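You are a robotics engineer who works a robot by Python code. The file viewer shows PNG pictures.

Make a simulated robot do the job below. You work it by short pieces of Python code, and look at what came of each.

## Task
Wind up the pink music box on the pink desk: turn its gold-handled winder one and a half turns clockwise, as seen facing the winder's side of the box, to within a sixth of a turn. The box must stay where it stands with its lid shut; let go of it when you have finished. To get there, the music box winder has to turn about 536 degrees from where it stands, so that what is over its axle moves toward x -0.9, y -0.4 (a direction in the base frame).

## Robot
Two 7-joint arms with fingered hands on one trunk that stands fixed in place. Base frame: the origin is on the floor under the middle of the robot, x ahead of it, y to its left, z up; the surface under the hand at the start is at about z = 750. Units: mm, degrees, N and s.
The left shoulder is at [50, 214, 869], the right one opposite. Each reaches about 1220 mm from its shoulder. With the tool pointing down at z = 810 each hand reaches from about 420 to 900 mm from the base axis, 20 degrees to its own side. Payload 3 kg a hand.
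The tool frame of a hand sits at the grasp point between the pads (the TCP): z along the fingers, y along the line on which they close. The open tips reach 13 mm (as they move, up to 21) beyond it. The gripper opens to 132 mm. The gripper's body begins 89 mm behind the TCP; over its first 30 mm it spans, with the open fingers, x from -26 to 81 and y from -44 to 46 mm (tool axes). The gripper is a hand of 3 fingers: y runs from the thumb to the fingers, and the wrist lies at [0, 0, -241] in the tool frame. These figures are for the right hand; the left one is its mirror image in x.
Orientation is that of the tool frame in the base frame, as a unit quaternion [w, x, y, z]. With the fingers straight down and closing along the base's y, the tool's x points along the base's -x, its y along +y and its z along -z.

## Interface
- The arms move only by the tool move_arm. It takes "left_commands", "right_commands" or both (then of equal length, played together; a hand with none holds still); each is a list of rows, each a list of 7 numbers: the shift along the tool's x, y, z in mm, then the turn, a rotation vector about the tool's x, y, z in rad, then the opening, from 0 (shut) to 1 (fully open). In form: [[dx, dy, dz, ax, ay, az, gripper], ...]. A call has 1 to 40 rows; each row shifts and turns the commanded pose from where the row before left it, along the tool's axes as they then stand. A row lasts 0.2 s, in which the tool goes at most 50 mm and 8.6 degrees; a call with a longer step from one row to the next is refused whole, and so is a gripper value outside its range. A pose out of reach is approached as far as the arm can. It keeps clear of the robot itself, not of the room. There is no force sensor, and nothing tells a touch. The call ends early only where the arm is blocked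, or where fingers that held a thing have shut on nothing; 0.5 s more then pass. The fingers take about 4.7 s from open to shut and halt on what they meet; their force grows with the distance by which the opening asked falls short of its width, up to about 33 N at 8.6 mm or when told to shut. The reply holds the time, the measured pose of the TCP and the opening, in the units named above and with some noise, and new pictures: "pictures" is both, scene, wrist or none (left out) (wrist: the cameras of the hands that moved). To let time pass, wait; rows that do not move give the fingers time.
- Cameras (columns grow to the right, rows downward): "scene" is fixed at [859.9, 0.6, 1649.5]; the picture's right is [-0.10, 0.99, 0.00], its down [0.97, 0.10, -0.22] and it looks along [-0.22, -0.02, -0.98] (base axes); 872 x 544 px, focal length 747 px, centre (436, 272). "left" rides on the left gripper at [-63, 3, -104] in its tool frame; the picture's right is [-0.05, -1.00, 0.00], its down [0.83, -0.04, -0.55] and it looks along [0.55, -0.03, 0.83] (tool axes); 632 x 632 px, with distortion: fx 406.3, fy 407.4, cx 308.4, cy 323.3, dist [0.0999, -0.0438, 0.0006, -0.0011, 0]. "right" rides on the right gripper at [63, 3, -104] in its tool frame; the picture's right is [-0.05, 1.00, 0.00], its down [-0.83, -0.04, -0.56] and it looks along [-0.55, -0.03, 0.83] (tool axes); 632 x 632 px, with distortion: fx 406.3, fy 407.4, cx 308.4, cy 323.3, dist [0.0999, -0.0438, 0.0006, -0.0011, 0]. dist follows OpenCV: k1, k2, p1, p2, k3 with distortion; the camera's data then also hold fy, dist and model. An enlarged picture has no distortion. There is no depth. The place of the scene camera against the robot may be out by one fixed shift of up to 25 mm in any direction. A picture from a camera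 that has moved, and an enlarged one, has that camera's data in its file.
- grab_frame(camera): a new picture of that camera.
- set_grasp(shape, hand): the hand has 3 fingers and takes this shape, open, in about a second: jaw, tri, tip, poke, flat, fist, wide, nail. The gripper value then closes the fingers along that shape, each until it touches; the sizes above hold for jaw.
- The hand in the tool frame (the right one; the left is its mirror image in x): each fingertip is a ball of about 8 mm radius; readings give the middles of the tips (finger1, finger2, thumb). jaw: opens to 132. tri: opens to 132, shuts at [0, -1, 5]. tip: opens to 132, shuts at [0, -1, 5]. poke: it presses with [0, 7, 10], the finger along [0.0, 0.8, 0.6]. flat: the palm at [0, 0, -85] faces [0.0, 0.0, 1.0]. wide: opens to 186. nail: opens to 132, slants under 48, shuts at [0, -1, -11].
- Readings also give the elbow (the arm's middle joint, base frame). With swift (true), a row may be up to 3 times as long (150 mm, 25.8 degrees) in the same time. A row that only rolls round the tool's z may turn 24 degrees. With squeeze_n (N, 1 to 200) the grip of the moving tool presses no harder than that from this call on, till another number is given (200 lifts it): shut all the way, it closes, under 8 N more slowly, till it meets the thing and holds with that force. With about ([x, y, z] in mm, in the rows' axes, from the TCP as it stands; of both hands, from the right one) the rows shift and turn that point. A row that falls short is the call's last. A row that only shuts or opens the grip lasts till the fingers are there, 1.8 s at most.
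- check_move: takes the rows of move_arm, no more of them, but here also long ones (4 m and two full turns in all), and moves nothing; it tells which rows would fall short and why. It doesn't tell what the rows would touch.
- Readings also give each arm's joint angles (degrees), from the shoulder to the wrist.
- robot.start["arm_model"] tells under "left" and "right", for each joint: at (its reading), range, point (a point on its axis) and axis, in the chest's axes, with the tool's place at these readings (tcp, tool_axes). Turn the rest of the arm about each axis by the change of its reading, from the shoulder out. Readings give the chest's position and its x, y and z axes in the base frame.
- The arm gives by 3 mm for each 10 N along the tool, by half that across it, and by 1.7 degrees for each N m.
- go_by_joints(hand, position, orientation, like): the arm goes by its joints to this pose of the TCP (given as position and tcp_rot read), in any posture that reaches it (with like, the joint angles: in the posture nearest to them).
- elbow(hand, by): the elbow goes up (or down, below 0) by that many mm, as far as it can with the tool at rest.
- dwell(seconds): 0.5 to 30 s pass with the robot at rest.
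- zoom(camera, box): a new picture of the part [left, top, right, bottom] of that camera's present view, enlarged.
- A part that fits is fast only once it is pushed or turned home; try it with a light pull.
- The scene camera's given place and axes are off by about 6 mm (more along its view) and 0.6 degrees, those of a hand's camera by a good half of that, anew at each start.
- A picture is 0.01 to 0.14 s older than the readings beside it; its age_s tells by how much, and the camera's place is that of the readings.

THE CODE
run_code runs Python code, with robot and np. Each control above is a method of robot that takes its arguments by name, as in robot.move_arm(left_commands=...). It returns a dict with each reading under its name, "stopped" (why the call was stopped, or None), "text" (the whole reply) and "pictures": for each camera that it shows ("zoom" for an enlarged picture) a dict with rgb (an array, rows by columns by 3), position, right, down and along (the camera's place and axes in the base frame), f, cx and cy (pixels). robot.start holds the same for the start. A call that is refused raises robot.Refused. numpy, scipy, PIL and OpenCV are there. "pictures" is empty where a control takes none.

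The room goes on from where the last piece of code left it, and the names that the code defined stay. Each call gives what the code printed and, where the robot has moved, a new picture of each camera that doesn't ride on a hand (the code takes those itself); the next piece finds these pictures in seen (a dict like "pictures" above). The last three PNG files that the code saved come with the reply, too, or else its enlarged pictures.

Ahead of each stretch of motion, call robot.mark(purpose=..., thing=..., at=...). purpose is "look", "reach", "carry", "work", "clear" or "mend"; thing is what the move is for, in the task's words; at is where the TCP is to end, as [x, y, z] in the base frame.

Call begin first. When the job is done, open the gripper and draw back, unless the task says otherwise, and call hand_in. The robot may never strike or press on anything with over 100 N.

Request:
begin()

```text
The code runs in /workdir/runs/start0.
time_s: 0.0
left_position: [568.9, 269.9, 1002.0]
left_tcp_rot: [0.0, -0.001, 1.0, 0.0]
left_opening: 131.7
left_shape: jaw
left_fingertips: [[-12.7, 74.1, 5.0], [11.8, 73.4, 5.1], [-0.1, -74.9, 4.3]]
left_joint angles: [9.3, 6.8, -2.8, 22.0, 5.6, 23.8, 80.9]
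left_elbow: [350.2, 233.1, 1405.6]
right_position: [643.5, -301.2, 942.7]
right_tcp_rot: [0.001, 0.0, 1.0, 0.0]
right_opening: 131.9
right_shape: jaw
right_fingertips: [[12.3, 74.2, 4.7], [-12.1, 74.4, 5.0], [-0.5, -75.4, 4.8]]
right_joint angles: [-10.4, 10.8, 15.6, 17.7, -26.9, 24.8, -89.7]
right_elbow: [416.7, -302.1, 1339.7]
chest position: [0.8, -0.3, 954.0]
chest axes: [[1.0, 0.0, 0.0], [0.0, 1.0, 0.0], [0.0, 0.0, 1.0]]
at 0 s; pictures: scene
```

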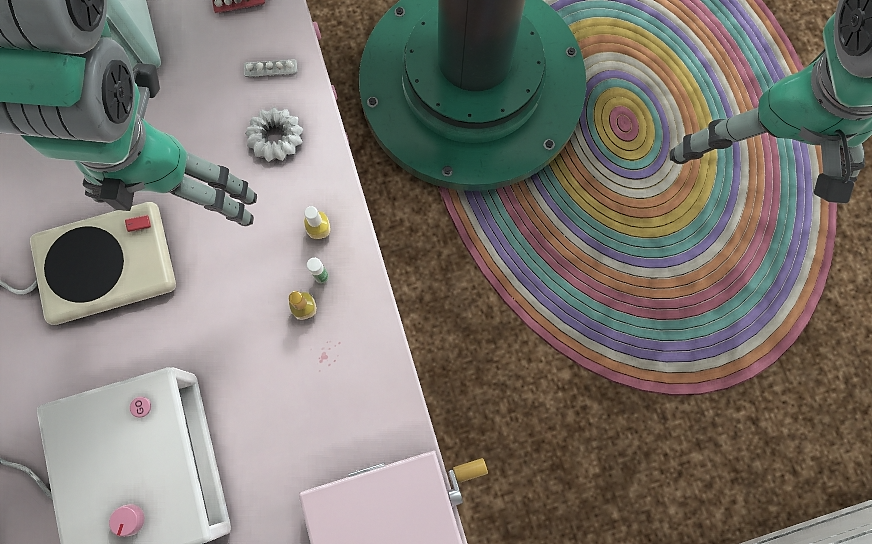

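```python
import json
from PIL import Image
s=robot.start
print(s.keys())
for k,v in s.items():
    if k not in('pictures',): print(k, v)
p=s['pictures']['scene']
print({k:v for k,v in p.items() if k!='rgb'})
z=robot.zoom(camera='scene',box=[400,430,540,544])
print({k:v for k,v in z['pictures']['zoom'].items() if k!='rgb'}, z['pictures']['zoom']['rgb'].shape)
Image.fromarray(z['pictures']['zoom']['rgb']).save('z0.png')
zs0=z['pictures']['zoom']
for c in('left','right'):
    r=robot.grab_frame(camera=c)
    Image.fromarray(r['pictures'][c]['rgb']).save(c+'0.png')
    globals()['p0_'+c]=r['pictures'][c]
    print({k:v for k,v in r['pictures'][c].items() if k!='rgb'})
```

```text
dict_keys(['stopped', 'text', 'time_s', 'left_position', 'left_tcp_rot', 'left_opening', 'left_shape', 'left_fingertips', 'left_joint angles', 'left_elbow', 'right_position', 'right_tcp_rot', 'right_opening', 'right_shape', 'right_fingertips', 'right_joint angles', 'right_elbow', 'chest position', 'chest axes', 'pictures', 'arm_model'])
stopped None
text time_s: 0.0
left_position: [568.9, 269.9, 1002.0]
left_tcp_rot: [0.0, -0.001, 1.0, 0.0]
left_opening: 131.7
left_shape: jaw
left_fingertips: [[-12.7, 74.1, 5.0], [11.8, 73.4, 5.1], [-0.1, -74.9, 4.3]]
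left_joint angles: [9.3, 6.8, -2.8, 22.0, 5.6, 23.8, 80.9]
left_elbow: [350.2, 233.1, 1405.6]
right_position: [643.5, -301.2, 942.7]
right_tcp_rot: [0.001, 0.0, 1.0, 0.0]
right_opening: 131.9
right_shape: jaw
right_fingertips: [[12.3, 74.2, 4.7], [-12.1, 74.4, 5.0], [-0.5, -75.4, 4.8]]
right_joint angles: [-10.4, 10.8, 15.6, 17.7, -26.9, 24.8, -89.7]
right_elbow: [416.7, -302.1, 1339.7]
chest position: [0.8, -0.3, 954.0]
chest axes: [[1.0, 0.0, 0.0], [0.0, 1.0, 0.0], [0.0, 0.0, 1.0]]
time_s 0.0
left_position [568.9, 269.9, 1002.0]
left_tcp_rot [0.0, -0.001, 1.0, 0.0]
left_opening 131.7
left_shape jaw
left_fingertips [[-12.7, 74.1, 5.0], [11.8, 73.4, 5.1], [-0.1, -74.9, 4.3]]
left_joint angles [9.3, 6.8, -2.8, 22.0, 5.6, 23.8, 80.9]
left_elbow [350.2, 233.1, 1405.6]
right_position [643.5, -301.2, 942.7]
right_tcp_rot [0.001, 0.0, 1.0, 0.0]
right_opening 131.9
right_shape jaw
right_fingertips [[12.3, 74.2, 4.7], [-12.1, 74.4, 5.0], [-0.5, -75.4, 4.8]]
right_joint angles [-10.4, 10.8, 15.6, 17.7, -26.9, 24.8, -89.7]
right_elbow [416.7, -302.1, 1339.7]
chest position [0.8, -0.3, 954.0]
chest axes [[1.0, 0.0, 0.0], [0.0, 1.0, 0.0], [0.0, 0.0, 1.0]]
arm_model {'left': {'at': [9.26, 6.82, -2.85, 22.02, 5.62, 23.81, 80.94], 'range': [[-141.0, 141.0], [-24.0, 37.0], [-36.0, 36.0], [-17.0, 37.0], [-164.0, 164.0], [-39.0, 39.0], [-172.0, 172.0]], 'point': [[50.0, 213.7, -85.0], [76.5, 218.1, 148.8], [129.4, 222.9, 290.7], [351.5, 235.9, 453.7], [422.4, 247.2, 429.6], [569.2, 270.6, 288.4], [569.2, 270.6, 228.4]], 'axis': [[0.0, 0.0, 1.0], [-0.4829, 2.9609, 0.0], [-1.8492, -0.3016, 0.6995], [-0.5037, 3.9507, 0.3718], [-0.9362, -0.1493, 0.3181], [-0.4723, 2.9626, 0.0004], [-0.0003, -0.0002, 1.0]], 'slides': [False, False, False, False, False, False, False], 'tcp': [569.3, 270.6, 47.1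], 'tool_axes': [[-1.0, 0.0001, -0.0003], [0.0001, 1.0, 0.0002], [0.0003, 0.0002, -1.0]]}, 'right': {'at': [-10.43, 10.82, 15.56, 17.7, -26.94, 24.79, -89.72], 'range': [[-141.0, 141.0], [-24.0, 37.0], [-36.0, 36.0], [-17.0, 37.0], [-164.0, 164.0], [-39.0, 39.0], [-172.0, 172.0]], 'point': [[50.0, -213.8, -85.0], [91.5, -206.1, 144.8], [173.6, -211.7, 270.3], [418.6, -300.7, 386.2], [491.6, -300.4, 365.8], [644.1, -299.7, 230.3], [644.0, -299.7, 170.3]], 'axis': [[0.0, 0.0, -1.0], [-0.5431, 2.9504, 0.0], [1.6598, 0.3055, -1.0732], [0.4714, 3.5683, 1.745], [0.9631, 0.0044, -0.2693], [-0.0139, 3.0, -0.0003], [-0.0001, -0.0001, -1.0]], 'slides': [False, False, False, False, False, False, False], 'tcp': [644.0, -299.7, -11.0], 'tool_axes': [[-1.0, 0.0003, 0.0001], [0.0003, 1.0, -0.0001], [-0.0001, -0.0001, -1.0]]}}
{'position': array([8.5990e+02, 6.0000e-01, 1.6495e+03]), 'right': array([-0.1025,  0.9947,  0.    ]), 'down': array([ 0.9708,  0.1   , -0.2182]), 'along': array([-0.217 , -0.0224, -0.9759]), 'f': 747.3, 'cx': 436.0, 'cy': 272.0, 'age_s': 0.089}
{'position': array([8.5990e+02, 6.0000e-01, 1.6495e+03]), 'right': array([-0.1025,  0.9947,  0.    ]), 'down': array([ 0.9708,  0.1   , -0.2182]), 'along': array([-0.217 , -0.0224, -0.9759]), 'f': 3566.1, 'cx': 273.8, 'cy': -754.0, 'age_s': 0.089} (544, 872, 3)
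{'position': array([ 633. ,  274.6, 1104.3]), 'right': array([ 0.051 , -0.9987, -0.001 ]), 'down': array([-0.8309, -0.0429,  0.5548]), 'along': array([-0.5541, -0.0275, -0.832 ]), 'f': 406.3, 'cx': 308.4, 'cy': 323.3, 'fy': 407.4, 'dist': array([ 0.0999, -0.0438,  0.0006, -0.0011,  0.    ]), 'model': 'radial', 'age_s': 0.072}
{'position': array([ 580.5, -296.9, 1047. ]), 'right': array([5.260e-02, 9.986e-01, 1.000e-04]), 'down': array([ 0.8301, -0.0438,  0.5558]), 'along': array([ 0.5551, -0.0292, -0.8313]), 'f': 406.3, 'cx': 308.4, 'cy': 323.3, 'fy': 407.4, 'dist': array([ 0.0999, -0.0438,  0.0006, -0.0011,  0.    ]), 'model': 'radial', 'age_s': 0.085}
at 0 s; pictures: z0.png, left0.png, right0.png
```

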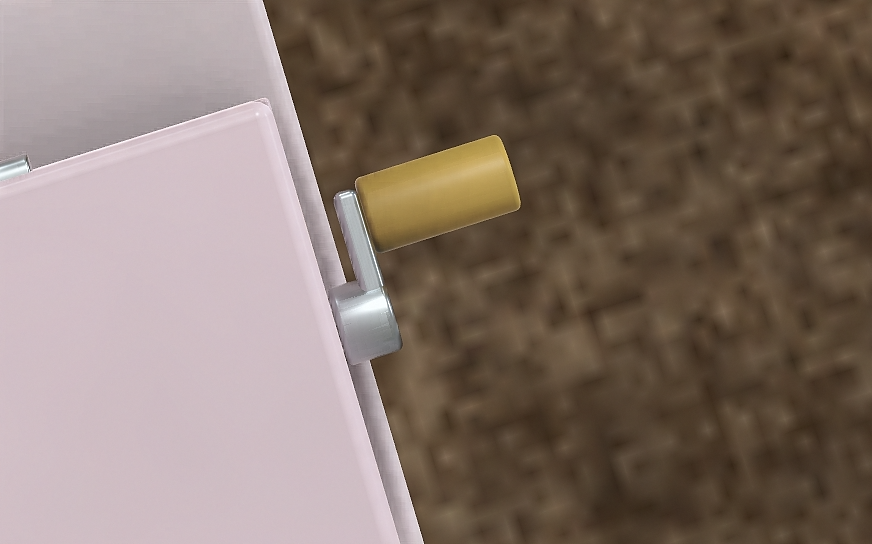

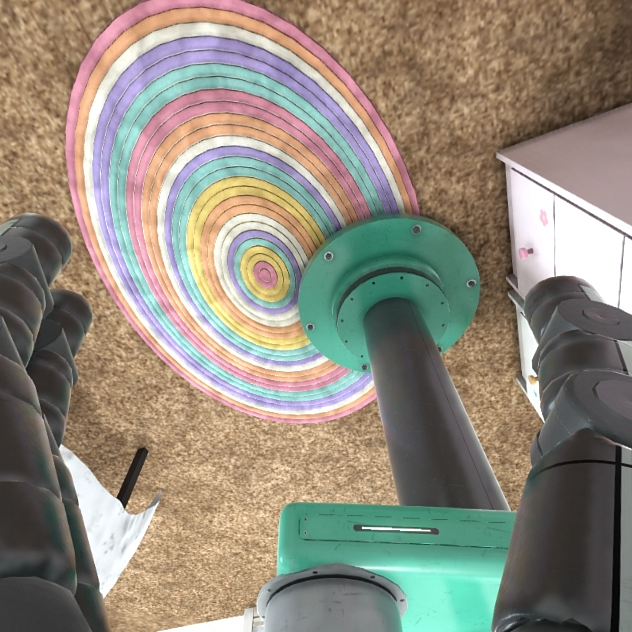

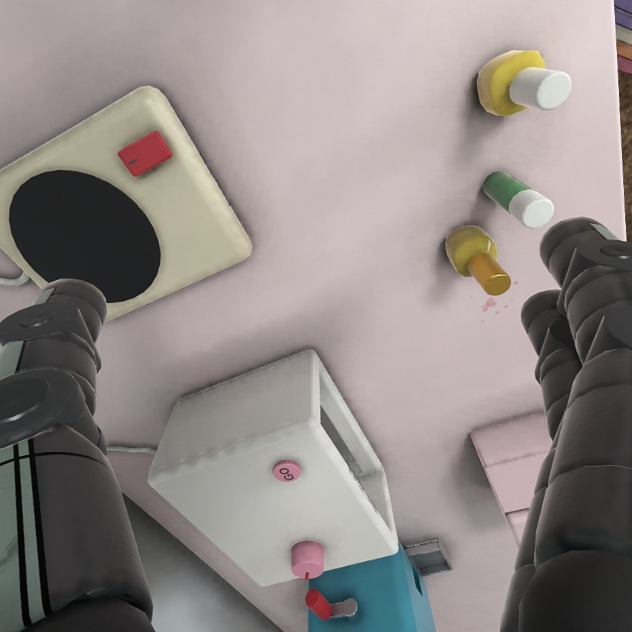

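```python
import cv2
from scipy.spatial.transform import Rotation as Rot
np.set_printoptions(precision=3,suppress=True)
def ray(p,u,v):
    if 'dist' in p:
        K=np.array([[p['f'],0,p['cx']],[0,p['fy'],p['cy']],[0,0,1]])
        x,y=cv2.undistortPoints(np.array([[[u,v]]],float),K,np.array(p['dist']))[0,0]
    else:
        x=(u-p['cx'])/p['f'];y=(v-p['cy'])/p['f']
    d=np.array(p['along'])+x*np.array(p['right'])+y*np.array(p['down'])
    return np.array(p['position'],float),d/np.linalg.norm(d)
def atz(p,u,v,z):
    o,d=ray(p,u,v); return o+d*(z-o[2])/d[2]
def proj(p,X):
    X=np.atleast_2d(X)-np.array(p['position'])
    c=np.stack([X@p['right'],X@p['down'],X@p['along']],1)
    if 'dist' in p:
        K=np.array([[p['f'],0,p['cx']],[0,p['fy'],p['cy']],[0,0,1]])
        return cv2.projectPoints(c.reshape(-1,1,3),np.zeros(3),np.zeros(3),K,np.array(p['dist']))[0].reshape(-1,2)
    return np.stack([p['cx']+p['f']*c[:,0]/c[:,2],p['cy']+p['f']*c[:,1]/c[:,2]],1)
def tri(*obs):
    A=np.zeros((3,3));b=np.zeros(3);rs=[]
    for p,u,v in obs:
        o,d=ray(p,u,v);M=np.eye(3)-np.outer(d,d);A+=M;b+=M@o;rs.append((o,M))
    X=np.linalg.solve(A,b)
    return X,[np.linalg.norm(M@(X-o)) for o,M in rs]
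ps=robot.start['pictures']['scene']
for name,uv in dict(e1=(306,0),e2=(433,440),e3=(467,543)).items(): print(name,atz(ps,*uv,750))
for z in (780,800,820,850):
  print(z)
  for name,uv in dict(hub=(391,318),hb=(368,214),ht=(510,172),corner=(268,100),c2=(400,543)).items(): print(name,atz(zs0,*uv,z))
print(tri((ps,140,407),(p0_right,286,470)))
print(tri((ps,312,213),(p0_right,549,89)))
print(tri((ps,323,357),(p0_right,490,304)))
print(tri((ps,302,493),(p0_right,507,514)))
z=robot.zoom(camera='scene',box=[280,400,510,544]);Image.fromarray(z['pictures']['zoom']['rgb']).save('z1.png');zs1=z['pictures']['zoom']
z=robot.zoom(camera='right',box=[400,380,632,612]);Image.fromarray(z['pictures']['zoom']['rgb']).save('z2.png');zr1=z['pictures']['zoom']
```

```text
e1 [ 305.521 -232.016  750.   ]
e2 [861.354  -2.833 750.   ]
e3 [971.416  47.6   750.   ]
780
hub [919.561  34.288 780.   ]
hb [896.701  26.656 780.   ]
ht [883.728  59.083 780.   ]
corner [873.136   0.541 780.   ]
c2 [969.039  41.116 780.   ]
800
hub [918.188  33.513 800.   ]
hb [895.855  26.057 800.   ]
ht [883.18   57.738 800.   ]
corner [872.832   0.542 800.   ]
c2 [966.528  40.184 800.   ]
820
hub [916.816  32.738 820.   ]
hb [895.008  25.458 820.   ]
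ht [882.631  56.393 820.   ]
corner [872.527   0.543 820.   ]
c2 [964.018  39.252 820.   ]
850
hub [914.758  31.576 850.   ]
hb [893.738  24.559 850.   ]
ht [881.809  54.375 850.   ]
corner [872.071   0.546 850.   ]
c2 [960.252  37.854 850.   ]
(array([ 859.965, -324.618,  835.347]), [np.float64(5.481270499703757), np.float64(5.481270499703882)])
(array([ 610.78 , -172.809,  793.309]), [np.float64(2.281857245786405), np.float64(2.2818572457862882)])
(array([ 776.723, -146.957,  735.125]), [np.float64(0.06652538209401448), np.float64(0.06652538209414299)])
(array([ 931.349, -137.29 ,  832.228]), [np.float64(3.870202491995568), np.float64(3.870202491995522)])
at 0 s; pictures: z1.png, z2.png
```

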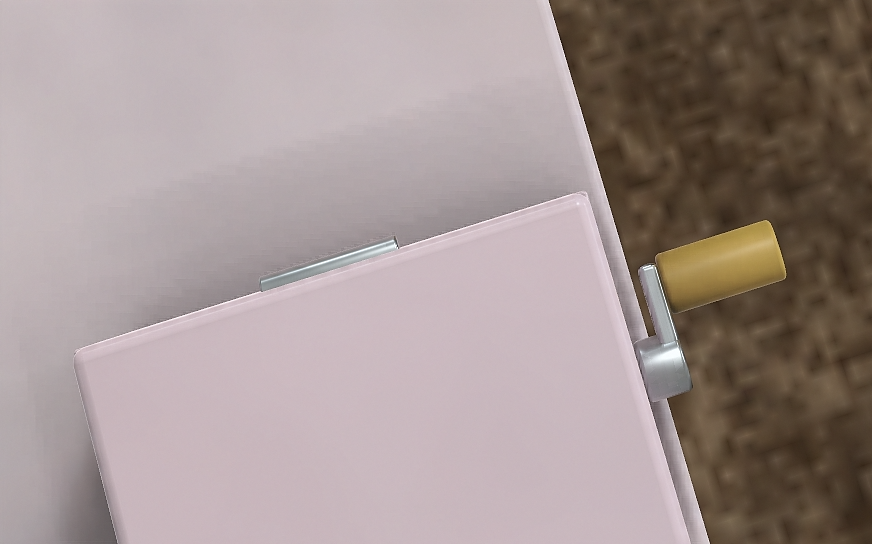

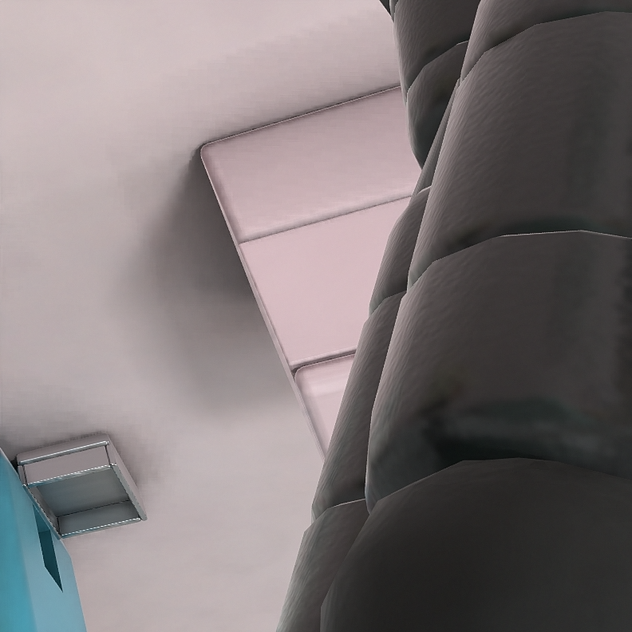

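```python
from scipy.spatial.transform import Slerp
def q2R(q): return Rot.from_quat([q[1],q[2],q[3],q[0]]).as_matrix()
def R2q(R):
    q=Rot.from_matrix(R).as_quat(); return [q[3],q[0],q[1],q[2]]
R0=np.diag([-1.,1,-1])
cmd={'left':[np.array([569.1,270.3,1001.5]),R0.copy(),1.0],'right':[np.array([643.9,-300.5,942.9]),R0.copy(),1.0]}
def rows_from(start,poses):
    p,R,_=start;rows=[]
    for (p2,R2,g) in poses:
        rows.append([*map(float,R.T@(p2-p)),*map(float,Rot.from_matrix(R.T@R2).as_rotvec()),float(g)]);p,R=p2,R2
    return rows
def ease(t): return t*t*(3-2*t)
def path(start,end,n,via=None,e=True):
    p,R,g=start;p2,R2,g2=end
    sl=Slerp([0,1],Rot.from_matrix([R,R2]));out=[]
    for i in range(1,n+1):
        t=i/n
        if e: t=0.5*t+0.5*ease(t)
        t=min(t,1)
        P=p+(p2-p)*t if via is None else (1-t)**2*p+2*t*(1-t)*np.array(via)+t*t*p2
        out.append([P,sl(t).as_matrix(),g+(g2-g)*t])
    return out
a=np.radians(22.8);U=np.array([np.cos(a),np.sin(a),0]);N=np.array([-np.sin(a),np.cos(a),0]);Z=np.array([0,0,1.])
RA=np.stack([-Z,U,-N],1);RB=np.stack([-U,-Z,-N],1)
print(np.linalg.det(RA),np.linalg.det(RB))
tip=np.array([883,58,800.])
for R in(RA,RB):
    P=path(cmd['left'],[tip+N*70,R,0.6],22)
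    P+=path(P[-1],[tip-N*12,R,0.3],3)
    c=P[-1][0]+U*28
    P+=[[c+32*(-U*np.cos(t)-Z*np.sin(t)),R,0.3] for t in np.linspace(0,2*np.pi,9)]
    print(robot.check_move(left_commands=rows_from(cmd['left'],P))['text'])
```

```text
1.0 1.0
left hand would fall short: row 29 (row 29: joint 2 at its end (1 is at the shoulder); short by 10.0 mm and 0.0 degrees; another posture of the arm reaches the last pose)
left fingertips at the last pose, as now bent (base frame): [[955.0, 70.0, 811.0], [955.0, 70.0, 787.0], [817.0, 13.0, 799.0]]
left hand would fall short: row 29 (row 29: joint 2 at its end (1 is at the shoulder); short by 10.0 mm and 0.0 degrees; another posture of the arm reaches the last pose)
left fingertips at the last pose, as now bent (base frame): [[897.0, 46.0, 725.0], [875.0, 36.0, 725.0], [885.0, 42.0, 874.0]]
at 0 s; pictures: scene
```

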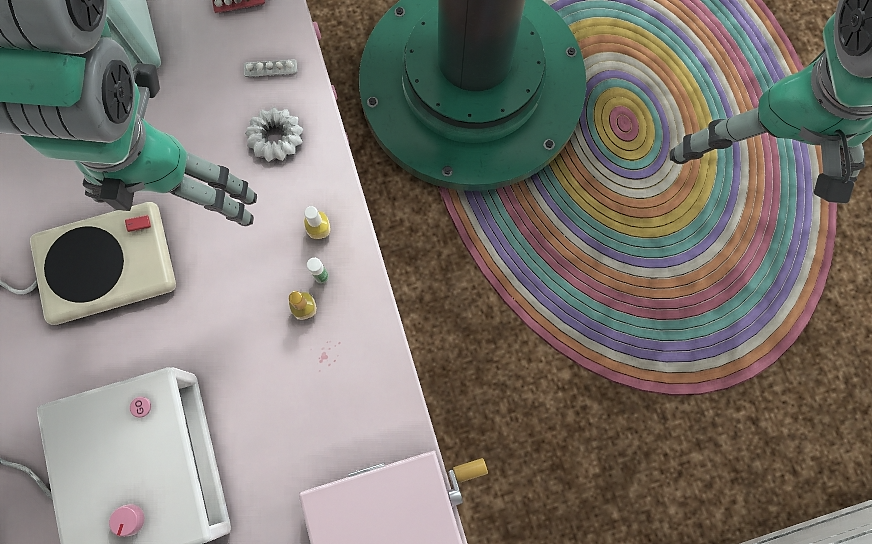

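```python
from scipy.optimize import least_squares, minimize
AM=robot.start['arm_model'];CH=np.array([0,0,954.])
def fk(h,q,pts=False):
    m=AM[h];R=np.eye(3);t=np.zeros(3);P=[]
    for i in range(7):
        pt=np.array(m['point'][i]);P.append(R@pt+t+CH)
        Ri=Rot.from_rotvec(np.array(m['axis'][i])*np.radians(q[i]-m['at'][i])).as_matrix()
        t=t+R@(pt-Ri@pt);R=R@Ri
    p=R@np.array(m['tcp'])+t+CH;Rt=R@np.array(m['tool_axes']).T
    return (p,Rt,P) if pts else (p,Rt)
def ik(h,p,R,q0,w=0.3,fix=None):
    rg=np.array(AM[h]['range']);mid=rg.mean(1);hw=(rg[:,1]-rg[:,0])/2
    def f(q):
        p1,R1=fk(h,q)
        r=[p1-p,300*Rot.from_matrix(R1.T@R).as_rotvec(),w*((q-mid)/hw)**4]
        if fix: r.append([10*(q[fix[0]]-fix[1])])
        return np.concatenate(r)
    s=least_squares(f,np.clip(q0,rg[:,0]+.1,rg[:,1]-.1),bounds=(rg[:,0],rg[:,1]))
    return s.x,np.linalg.norm(s.fun[:6])
C=np.array([912,54,795.])
for tilt in(0,10,20,30):
    Rt=Rot.from_rotvec(U*np.radians(tilt)).as_matrix()@RA
    print('tilt',tilt,Rt[:,2])
    q=np.array(AM['left']['at'])
    for t in np.radians([0,90,135,180,270]):
        q,e=ik('left',C+35*(-U*np.cos(t)-Z*np.sin(t)),Rt,q)
        print(q.round(1),round(e,1),fk('left',q,True)[2][3].round())
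```

```text
tilt 0 [ 0.388 -0.922  0.   ]
[  4.   30.7   4.5   5.8  94.7  24.3 -25.5] 76.0 [448. 274. 939.]
[  4.4  31.1   4.5   5.8  95.   23.2 -26.9] 112.1 [444. 277. 931.]
[  4.8  30.6   4.5   5.8  94.4  22.8 -25.4] 126.3 [447. 280. 940.]
[  5.   30.    4.5   5.7  93.7  22.8 -23.3] 125.9 [452. 282. 951.]
[  4.7  29.6   4.5   5.7  93.3  23.8 -21.8] 90.4 [456. 280. 961.]
tilt 10 [ 0.382 -0.908 -0.174]
[  3.7  29.8   4.6   4.8  83.2  23.4 -16.8] 64.8 [456. 273. 957.]
[  4.   30.3   4.6   4.8  83.5  22.3 -18.5] 100.5 [451. 275. 947.]
[  4.4  29.8   4.6   4.8  82.8  22.  -16.9] 115.4 [454. 278. 955.]
[  4.6  29.2   4.6   4.7  81.9  22.1 -14.8] 116.0 [458. 280. 968.]
[  4.3  28.7   4.6   4.7  81.6  23.2 -13.1] 81.0 [462. 278. 979.]
tilt 20 [ 0.364 -0.866 -0.342]
[ 2.9 28.8  4.4  3.8 71.  23.1 -7.2] 56.8 [463. 266. 976.]
[ 3.3 29.4  4.3  3.8 71.3 21.9 -8.9] 91.8 [459. 268. 964.]
[ 3.6 29.   4.3  3.7 70.5 21.6 -7.6] 107.3 [461. 271. 972.]
[ 3.8 28.4  4.3  3.7 69.7 21.8 -5.6] 108.8 [465. 273. 984.]
[ 3.5 27.8  4.4  3.7 69.4 23.  -3.8] 74.7 [469. 271. 998.]
tilt 30 [ 0.336 -0.798 -0.5  ]
[ 1.6 27.9  3.9  2.9 58.8 23.4  2.4] 52.4 [471. 254. 995.]
[ 2.1 28.6  3.9  2.9 59.  22.1  0.6] 86.5 [466. 257. 981.]
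[ 2.5 28.2  3.9  2.8 58.3 21.8  1.6] 102.5 [468. 260. 988.]
[ 2.7 27.6  3.9  2.8 57.7 22.1  3.3] 104.8 [ 471.  261. 1001.]
[ 2.3 26.9  3.9  2.8 57.4 23.4  5.2] 71.7 [ 475.  258. 1016.]
at 0 s; pictures: none, as the robot has not moved
```

```python
def Rl(tilt,yaw=0,base=None):
    base=RA if base is None else base
    return Rot.from_rotvec(Z*np.radians(yaw)).as_matrix()@Rot.from_rotvec(U*np.radians(tilt)).as_matrix()@base
C=np.array([908,54,790.])
for tilt,yaw in[(0,0),(10,0),(20,0),(30,0),(0,10),(0,15),(0,20),(15,10),(15,15),(20,10),(45,0),(90,0)]:
    R=Rl(tilt,yaw)
    P=path(cmd['left'],[tip-R[:,2]*70,R,0.6],12)
    P+=[[C+42*(-U*np.cos(t)-Z*np.sin(t)),R,0.3] for t in np.linspace(0,2*np.pi,13)]
    print(tilt,yaw,R[:,2],robot.check_move(left_commands=rows_from(cmd['left'],P))['text'].split('\n')[0])
```

```text
0 0 [ 0.388 -0.922  0.   ] left hand would fall short: row 17, 18, 19, 20 (row 17: joint 2 at its end (1 is at the shoulder); short by 12.0 mm and 0.0 degrees; another posture of the arm reaches the last pose)
10 0 [ 0.382 -0.908 -0.174] left hand would fall short: row 18, 19 (row 18: joint 2 at its end (1 is at the shoulder); short by 5.0 mm and 0.0 degrees; another posture of the arm reaches the last pose)
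20 0 [ 0.364 -0.866 -0.342] every row is in reach
30 0 [ 0.336 -0.798 -0.5  ] every row is in reach
0 10 [ 0.542 -0.841  0.   ] every row is in reach
0 15 [ 0.613 -0.79   0.   ] every row is in reach
0 20 [ 0.679 -0.734  0.   ] every row is in reach
15 10 [ 0.523 -0.812 -0.259] every row is in reach
15 15 [ 0.592 -0.763 -0.259] every row is in reach
20 10 [ 0.509 -0.79  -0.342] every row is in reach
45 0 [ 0.274 -0.652 -0.707] left hand would fall short: row 18, 19, 20 (row 18: the arm can't take that pose from this posture; short by 4.0 mm and 0.0 degrees; another posture of the arm reaches the last pose)
90 0 [ 0. -0. -1.] left hand would fall short: row 10, 11, 12, 13, 14, 15, 16, 17, 18, 19, 20, 21, 22, 23, 24, 25 (row 10: joint 6 at its end (1 is at the shoulder); short by 17.0 mm and 3.0 degrees; no clear posture reaches the last pose from here; it does with the tool turned by [6.0, -14.0, 0.0] degrees about the base axes)
at 0 s; pictures: scene
```

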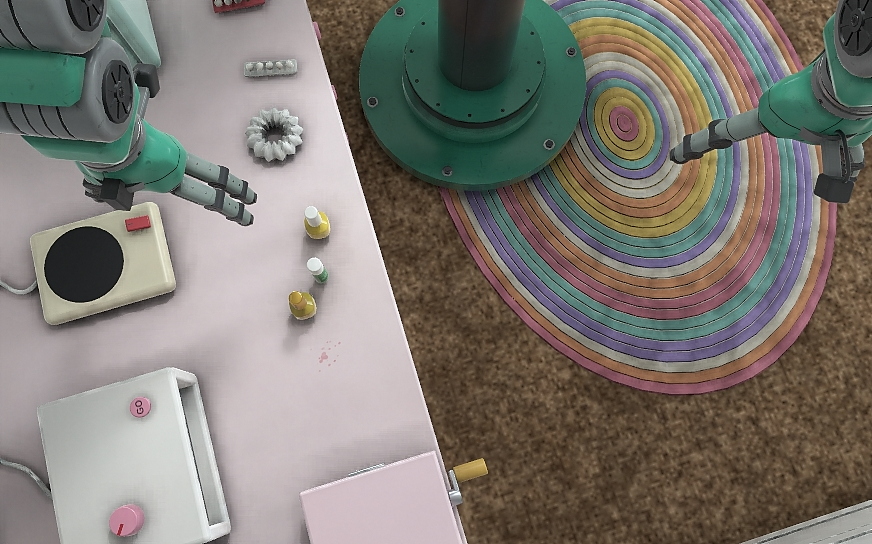

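```python
RL=Rl(12,12)
P=path(cmd['left'],[tip+N*80,RL,0.6],12)
P+=[[C+55*(-U*np.cos(t)-Z*np.sin(t)),RL,0.3] for t in np.linspace(0,2*np.pi,13)]
print(robot.check_move(left_commands=rows_from(cmd['left'],P))['text'])
def Rr(tilt,roll=0):
    s,c=np.sin(np.radians(tilt)),np.cos(np.radians(tilt));z=s*U-c*Z
    return np.stack([np.cross(N,z),N,z],1)@Rot.from_rotvec([0,0,np.radians(roll)]).as_matrix()
lid=np.array([950,-47,835.])
for tilt in(15,25,35,45):
    R=Rr(tilt,9)
    P=path(cmd['right'],[lid+Z*70-U*30,R,0.45],12);P+=path(P[-1],[lid+U*15-Z*5,R,0.45],3)
    print(tilt,robot.check_move(right_commands=rows_from(cmd['right'],P))['text'])
```

```text
every row is in reach
left fingertips at the last pose, as now bent (base frame): [[922.0, 69.0, 800.0], [920.0, 73.0, 777.0], [798.0, -13.0, 789.0]]
15 right hand would fall short: row 11, 12, 13, 14, 15 (row 11: the arm can't take that pose from this posture; short by 16.0 mm and 1.0 degrees; no clear posture reaches the last pose from here; it does with the tool turned by [4.0, -15.0, -1.0] degrees about the base axes)
right fingertips at the last pose, as now bent (base frame): [[936.0, 29.0, 825.0], [958.0, 34.0, 831.0], [983.0, -113.0, 823.0]]
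25 right hand would fall short: row 15 (row 15: the arm can't take that pose from this posture; short by 8.0 mm and 0.0 degrees; no clear posture reaches the last pose from here; it does with the tool turned by [12.0, -8.0, 4.0] degrees about the base axes)
right fingertips at the last pose, as now bent (base frame): [[937.0, 30.0, 825.0], [958.0, 34.0, 835.0], [985.0, -112.0, 821.0]]
35 every row is in reach
right fingertips at the last pose, as now bent (base frame): [[937.0, 30.0, 826.0], [957.0, 34.0, 839.0], [986.0, -112.0, 820.0]]
45 every row is in reach
right fingertips at the last pose, as now bent (base frame): [[938.0, 30.0, 826.0], [955.0, 33.0, 843.0], [988.0, -111.0, 819.0]]
at 0 s; pictures: scene
```

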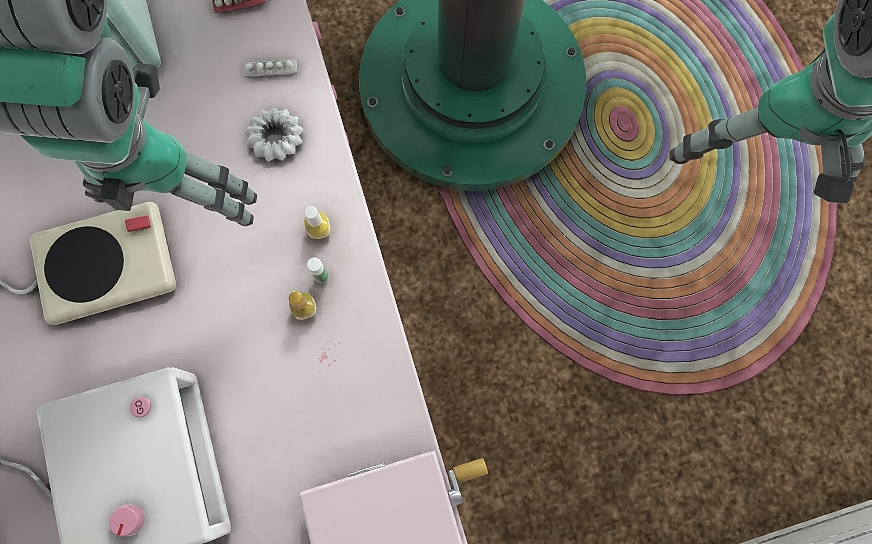

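```python
log=[]
def go(left=None,right=None,**kw):
    args={}
    for h,P in(('left',left),('right',right)):
        if P is not None: args[h+'_commands']=rows_from(cmd[h],P)
    r=robot.move_arm(**args,**kw)
    for h,P in(('left',left),('right',right)):
        if P is not None: cmd[h]=[np.array(P[-1][0]),np.array(P[-1][1]),P[-1][2]]
    print('t',r['time_s'],'stopped',r['stopped'])
    for h in('left','right'):
        if h+'_position' in r:
            print(h,r[h+'_position'],'err',np.array(r[h+'_position'])-cmd[h][0],'rot',np.degrees(Rot.from_matrix(q2R(r[h+'_tcp_rot'])@cmd[h][1].T).as_rotvec()),'open',r[h+'_opening'],r[h+'_fingertips'],r[h+'_joint angles'])
    log.append(r);return r
def save(p,name): Image.fromarray(p['rgb']).save(name)
RR=Rr(38,9)
pl=tip+N*80-U*12+Z*12; pr=lid+Z*65-U*50
robot.mark(purpose='reach',thing='gold-handled winder of the pink music box',at=pl.tolist())
n=18
r1=go(left=path(cmd['left'],[pl,RL,0.5],n,via=[760,270,870]),right=path(cmd['right'],[pr,RR,0.5],n,via=[800,-160,945]),pictures='both')
save(r1['pictures']['left'],'l1.png');save(r1['pictures']['right'],'r1.png')
```

```text
t 4.1 stopped None
left [841.6, 126.7, 811.4] err [ 0.664 -0.399 -0.6  ] rot [-0.029  0.191  0.084] open 60.3 [[-11.9, 38.3, 5.4], [12.7, 37.5, 4.6], [0.1, -40.0, 4.2]] [-21.8, 24.5, 30.7, 13.9, 68.9, 24.4, -44.3]
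right [904.6, -66.0, 899.6] err [ 0.693  0.376 -0.4  ] rot [-0.22   0.263 -0.246] open 59.0 [[11.7, 37.3, 5.5], [-11.8, 36.6, 4.9], [0.2, -38.8, 3.8]] [-31.0, 18.4, 18.8, 12.1, -4.4, 12.1, -108.3]
at 4 s; pictures: scene, l1.png, r1.png
```

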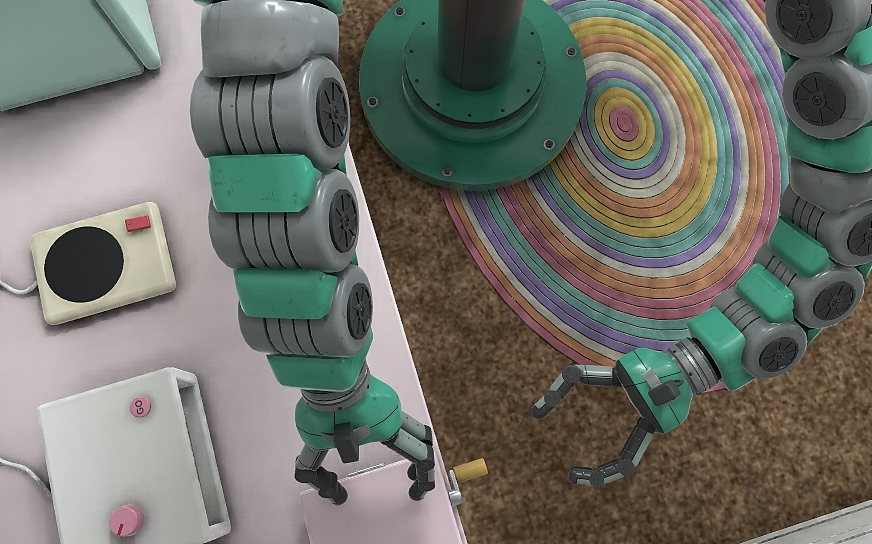

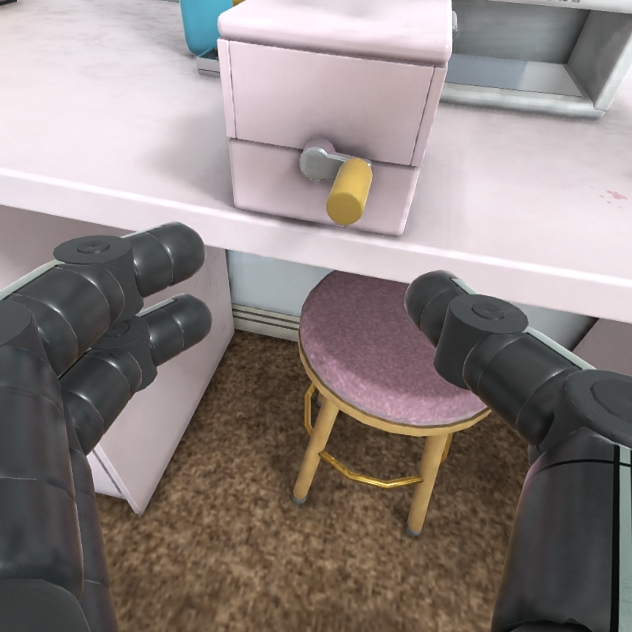

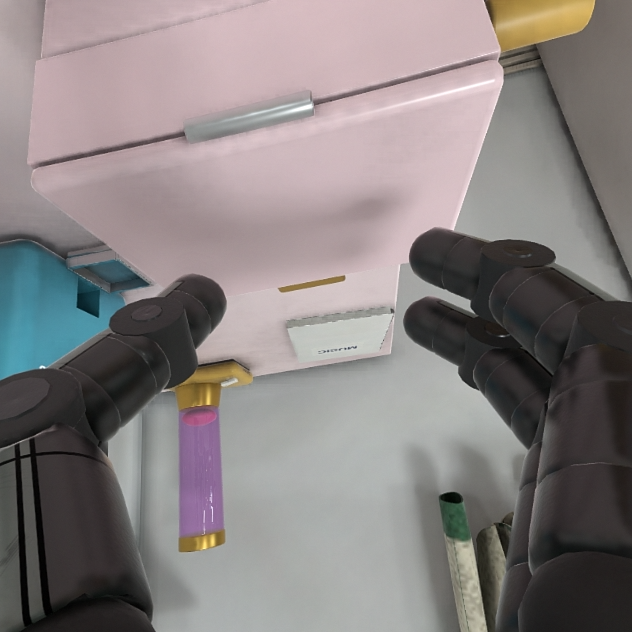

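```python
def zoom(cam,box,name):
    p=robot.zoom(camera=cam,box=box)['pictures']['zoom'];save(p,name);return p
zl1=zoom('left',[280,125,390,235],'a.png')
zl2=zoom('left',[200,0,470,270],'b.png')
zs2=zoom('scene',[430,385,630,510],'c.png')
for p in (zl1,zl2,zs2,r1['pictures']['left'],r1['pictures']['right']): print({k:v for k,v in p.items() if k!='rgb'})
```

```text
{'position': array([793.5, 201.8, 895.7]), 'right': array([-0.812, -0.582,  0.053]), 'down': array([-0.448,  0.561, -0.696]), 'along': array([ 0.375, -0.589, -0.716]), 'f': 2350.1, 'cx': 163.2, 'cy': 1129.6, 'age_s': 0.091}
{'position': array([793.5, 201.8, 895.7]), 'right': array([-0.812, -0.582,  0.053]), 'down': array([-0.448,  0.561, -0.696]), 'along': array([ 0.375, -0.589, -0.716]), 'f': 962.4, 'cx': 254.5, 'cy': 742.1, 'age_s': 0.091}
{'position': array([ 859.9,    0.6, 1649.5]), 'right': array([-0.102,  0.995,  0.   ]), 'down': array([ 0.971,  0.1  , -0.218]), 'along': array([-0.217, -0.022, -0.976]), 'f': 3252.3, 'cx': 26.9, 'cy': -491.8, 'age_s': 0.075}
{'position': array([793.6, 201.7, 895.8]), 'right': array([-0.812, -0.581,  0.053]), 'down': array([-0.448,  0.562, -0.696]), 'along': array([ 0.375, -0.589, -0.716]), 'f': 406.3, 'cx': 308.4, 'cy': 323.3, 'fy': 407.4, 'dist': array([ 0.1  , -0.044,  0.001, -0.001,  0.   ]), 'model': 'radial', 'age_s': 0.091}
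{'position': array([795.2, -96.2, 943.7]), 'right': array([-0.223,  0.967,  0.124]), 'down': array([ 0.345, -0.041,  0.938]), 'along': array([ 0.911,  0.253, -0.325]), 'f': 406.3, 'cx': 308.4, 'cy': 323.3, 'fy': 407.4, 'dist': array([ 0.1  , -0.044,  0.001, -0.001,  0.   ]), 'model': 'radial', 'age_s': 0.071}
at 4 s; pictures: a.png, b.png, c.png
```

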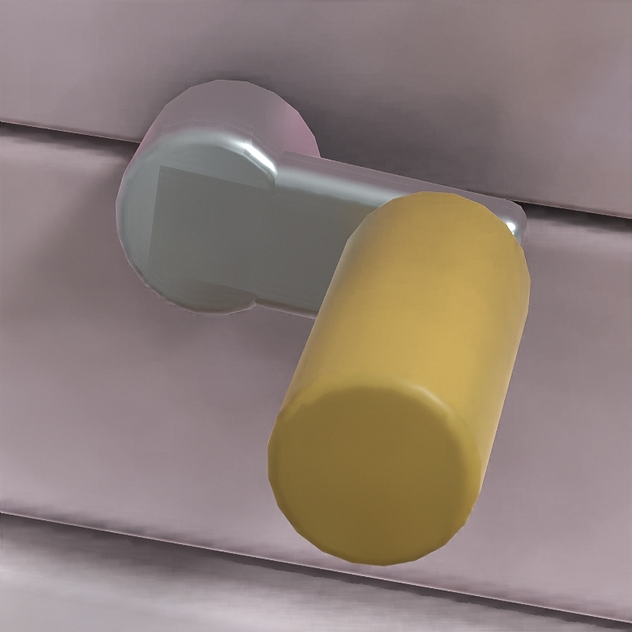

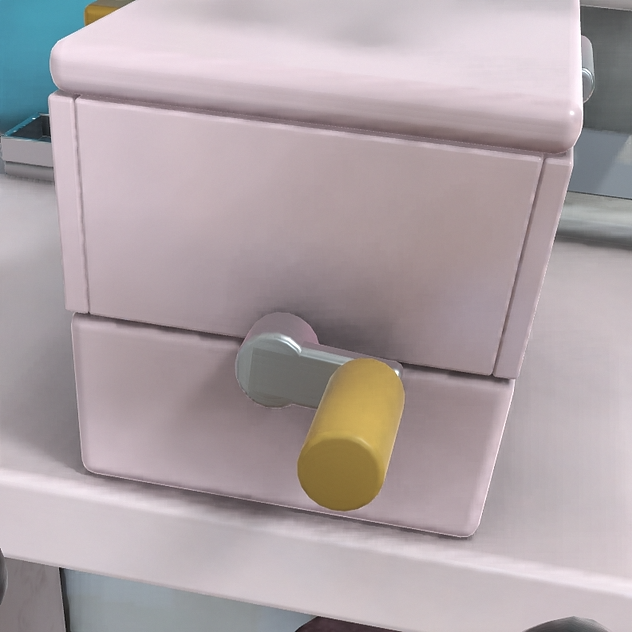

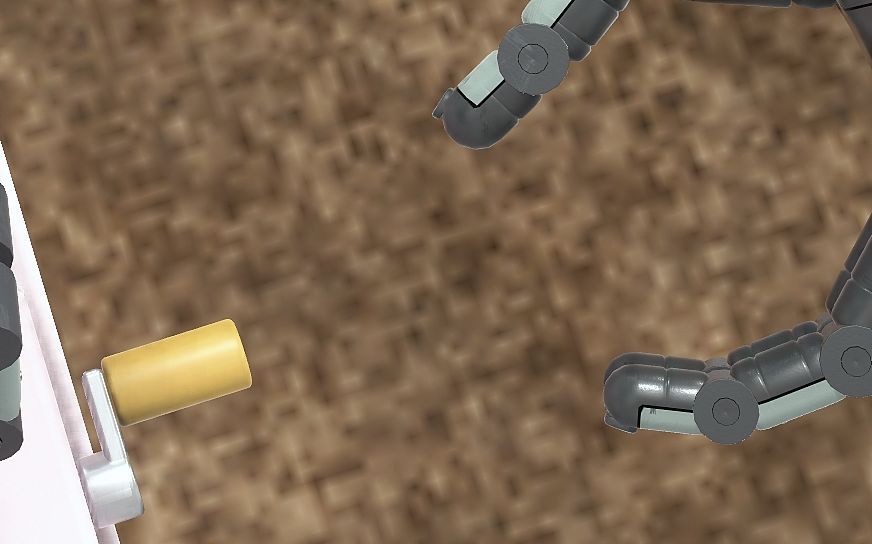

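```python
def tips(r,h): return np.array(r[h+'_position'])+np.array(r[h+'_fingertips'])@q2R(r[h+'_tcp_rot']).T
T=tips(r1,'left');print(T,proj(zs2,T))
for X,uv in((T[0],(635,396)),(T[2],(476,117))): print('offset',X-atz(zs2,*uv,X[2]))
print('left cam tips',proj(r1['pictures']['left'],T))
TR=tips(r1,'right');print('right cam tips',proj(r1['pictures']['right'],TR),proj(ps,TR))
print('tip',tri((zs0,510,172),(zl1,374,472)))
print('hub',tri((zs0,392,316),(zl1,198,222)))
print('lid corner',tri((zs0,259,112),(zl2,572,116)),tri((zl2,573,152),(r1['pictures']['right'],500,56)))
zr2=zoom('right',[330,0,630,300],'a.png')
zs3=zoom('scene',[290,430,470,544],'b.png')
zl3=zoom('left',[120,150,500,400],'c.png')
```

```text
[[877.489 142.248 821.789]
 [873.38  146.615 797.905]
 [811.122 100.47  810.544]] [[591.823 368.603]
 [594.106 350.006]
 [437.191  81.104]]
offset [ -5.465 -10.936   0.   ]
offset [ -7.992 -10.43    0.   ]
left cam tips [[179.23  256.183]
 [190.895 327.865]
 [437.49  305.934]]
right cam tips [[432.63  256.776]
 [421.954 325.439]
 [179.541 305.51 ]] [[401.249 465.619]
 [401.387 485.993]
 [324.91  487.556]]
tip (array([878.226,  55.289, 799.534]), [np.float64(5.542918797168703), np.float64(5.5429187971688565)])
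hub (array([912.825,  30.723, 800.67 ]), [np.float64(5.665105237573363), np.float64(5.665105237573544)])
lid corner (array([869.981,  -2.787, 851.505]), [np.float64(5.066934042183041), np.float64(5.066934042183226)]) (array([865.275, -12.165, 843.541]), [np.float64(0.747883967448697), np.float64(0.747883967449045)])
at 4 s; pictures: a.png, b.png, c.png
```

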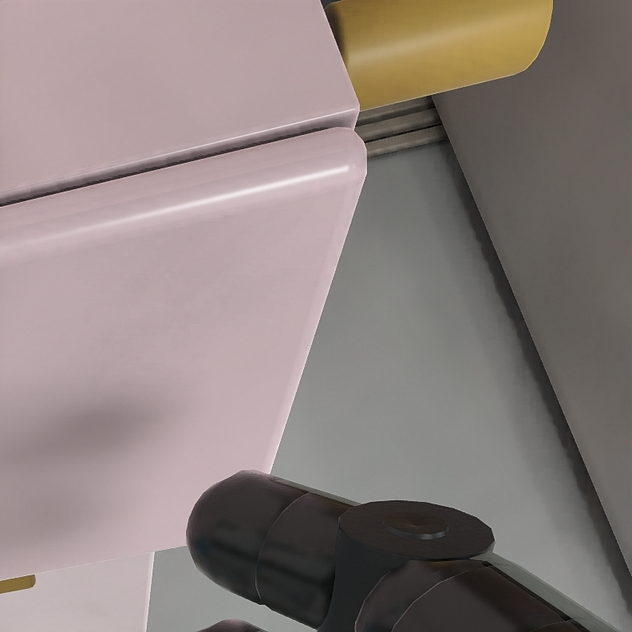

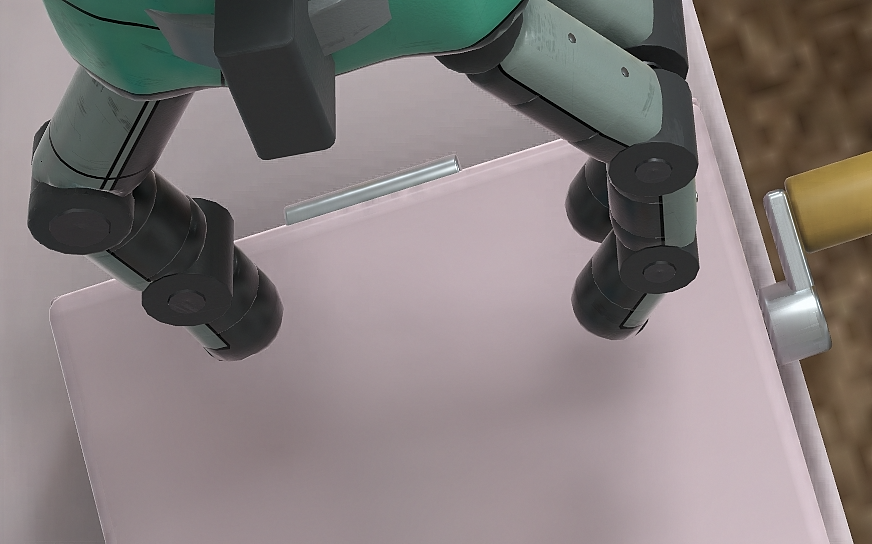

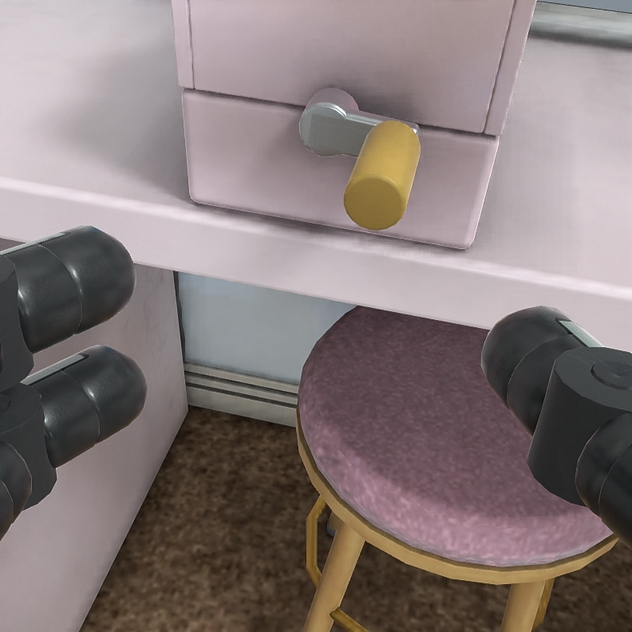

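```python
g=robot.grab_frame(camera='right');print(g.keys(),g['text'])
zr3=zoom('right',[150,150,490,490],'a.png')
zr4=zoom('right',[0,0,340,340],'b.png')
zl4=zoom('left',[430,0,632,230],'c.png')
```

```text
dict_keys(['stopped', 'text', 'taken', 'pictures']) taken
at 4 s; pictures: a.png, b.png, c.png
```

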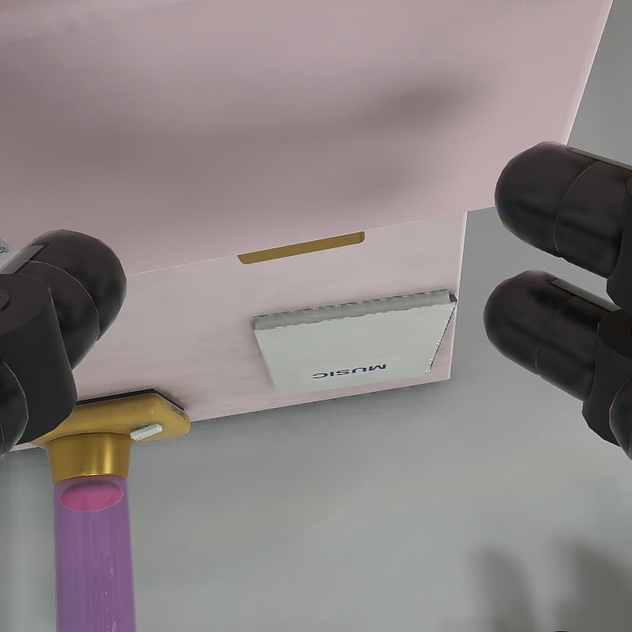

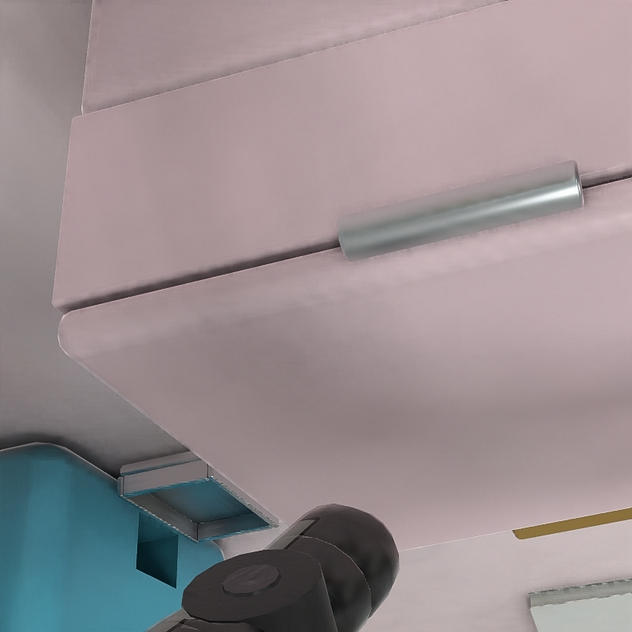

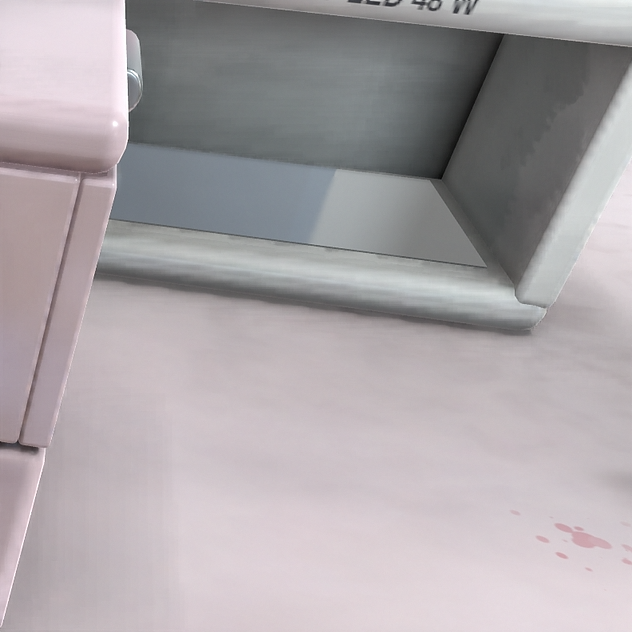

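```python
def corr(p,d):
    q=dict(p);B=np.stack([p['right'],p['down'],p['along']],1)
    q['position']=np.array(p['position'])+B@d[:3];B2=B@Rot.from_rotvec(np.radians(d[3:6])).as_matrix()
    q['right'],q['down'],q['along']=B2.T;return q
def model(x):
    K=x[0:3];a=np.radians(x[3]);u=np.array([np.cos(a),np.sin(a),0]);n=np.array([-np.sin(a),np.cos(a),0])
    L,D,H,hu,hn,hz,r,th,hl=x[4:13]
    M=dict(K0=K,K1=K-L*n,K2=K+D*u,S0=K-H*Z,S1=K-L*n-H*Z,S2=K+D*u-H*Z,hub=K+hu*u+hn*n+hz*Z,stain=x[13:16],u=u,n=n)
    M['hb']=M['hub']+r*(-u*np.cos(np.radians(th))-Z*np.sin(np.radians(th)));M['tip']=M['hb']+hl*n
    return M
obs=[('l',zl2,'K0',574,152,2),('l',zl4,'K0',117,172,3),('r',zr2,'K0',359,110,3),('s',zs0,'K0',269,98,2),
('r',zr4,'K1',53,305,3),('s',zs3,'K1',49,300,2),('r',zr1,'K1',291,366,3),('l',zl2,'K2',49,93,2),
('l',zl2,'S0',517,378,2),('l',zl4,'S0',50,447,3),('r',zr4,'S1',72,117,3),('r',zr1,'S1',239,243,3),('l',zl2,'S2',65,310,2),
('l',zl4,'stain',588,541,5),('s',ps,'stain',323,357,1),('r',p0_right,'stain',490,304,1.5),
('l',zl1,'tip',374,472,3),('s',zs0,'tip',510,172,1.5),('l',zl1,'hub',198,222,4),('s',zs0,'hub',392,316,1.5),('l',zl1,'hb',437,282,6),('s',zs0,'hb',368,214,2),
('s',zs2,T[2],476,117,3),('s',zs2,T[0],635,396,3),('s',zs3,TR[2],243,320,4),('s',zs3,TR[1],611,300,4),('s',zs3,TR[0],605,203,4),
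('l',zl3,T[0],88,272,4),('l',zl3,T[1],107,385,4),('l',zl3,T[2],533,357,4),
('r',zr3,TR[0],548,195,5),('r',zr3,TR[1],531,317,5),('r',zr3,TR[2],71,286,8)]
def resid(x):
    M=model(x);D=dict(s=x[16:22],l=x[22:28],r=x[28:34]);out=[]
    for c,p,k,u,v,s in obs:
        X=M[k] if isinstance(k,str) else k
        out+=list((proj(corr(p,D[c]),X)[0]-[u,v])/s)
    out+=list(D['s']/[14,14,16,.5,.5,.5])+list(D['l']/[2,2,3,.3,.3,.3])+list(D['r']/[2,2,3,.3,.3,.3])
    return np.array(out)
x0=np.r_[865,-12,843,22.8,148,105,50,52,12,-48,24,0,33,770,-155,745,np.zeros(18)]
sol=least_squares(resid,x0,loss='soft_l1');x=sol.x
sd=np.sqrt(np.diag(np.linalg.inv(sol.jac.T@sol.jac)))
print(x[:16],'\n',sd[:16],'\n',x[16:].reshape(3,6));M=model(x);print(M)
for o,e in zip(obs,resid(x).reshape(-1,2)): print(o[0],o[2],e)
```

```text
[ 865.643  -13.015  840.314   22.325  149.5    109.928   45.576   55.804
   14.334  -46.217   23.276    4.978   35.878  768.276 -157.989  749.641] 
 [0.582 0.585 0.706 0.22  0.894 0.772 0.442 0.444 0.786 0.634 0.375 1.338
 0.627 1.242 1.592 1.653] 
 [[-21.148  -3.004 -11.605   0.528   0.631   0.155]
 [  0.906   1.715   3.242   0.068  -0.211   0.085]
 [ -2.674   1.039  -1.914   0.067  -0.265   0.144]]
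{'K0': array([865.643, -13.015, 840.314]), 'K1': array([ 922.433, -151.309,  840.314]), 'K2': array([967.331,  28.742, 840.314]), 'S0': array([865.643, -13.015, 794.738]), 'S1': array([ 922.433, -151.309,  794.738]), 'S2': array([967.331,  28.742, 794.738]), 'hub': array([911.819,  21.443, 794.097]), 'stain': array([ 768.276, -157.989,  749.641]), 'u': array([0.925, 0.38 , 0.   ]), 'n': array([-0.38 ,  0.925,  0.   ]), 'hb': array([890.37 ,  12.635, 792.077]), 'tip': array([876.741,  45.823, 792.077])}
l K0 [0.022 1.086]
l K0 [0.191 0.639]
r K0 [ 0.555 -0.006]
s K0 [-0.452  0.733]
r K1 [-0.393  0.497]
s K1 [ 0.058 -0.02 ]
r K1 [-0.061  0.084]
l K2 [-0.639 -1.038]
l S0 [ 0.225 -0.126]
l S0 [-0.433 -0.333]
r S1 [ 0.302 -0.484]
r S1 [ 0.119 -0.033]
l S2 [1.039 0.017]
l stain [-0.232 -0.497]
s stain [ 0.614 -0.243]
r stain [-0.403 -0.168]
l tip [-0.2    0.078]
s tip [-0.251 -0.48 ]
l hub [-0.132  0.004]
s hub [ 1.27  -0.376]
l hb [ 0.301 -0.231]
s hb [-1.763  1.316]
s [811.122 100.47  810.544] [ 1.119 -1.146]
s [877.489 142.248 821.789] [0.069 0.307]
s [ 916.855 -102.385  892.83 ] [ 0.526 -2.185]
s [906.908 -27.884 906.283] [-0.832  0.424]
s [888.695 -30.747 891.682] [-0.207  0.632]
l [877.489 142.248 821.789] [-0.005 -0.395]
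l [873.38  146.615 797.905] [0.359 2.365]
l [811.122 100.47  810.544] [ 0.109 -0.313]
r [888.695 -30.747 891.682] [-0.689 -0.269]
r [906.908 -27.884 906.283] [-1.291  0.696]
r [ 916.855 -102.385  892.83 ] [ 0.865 -0.145]
at 4 s; pictures: none, as the robot has not moved
```

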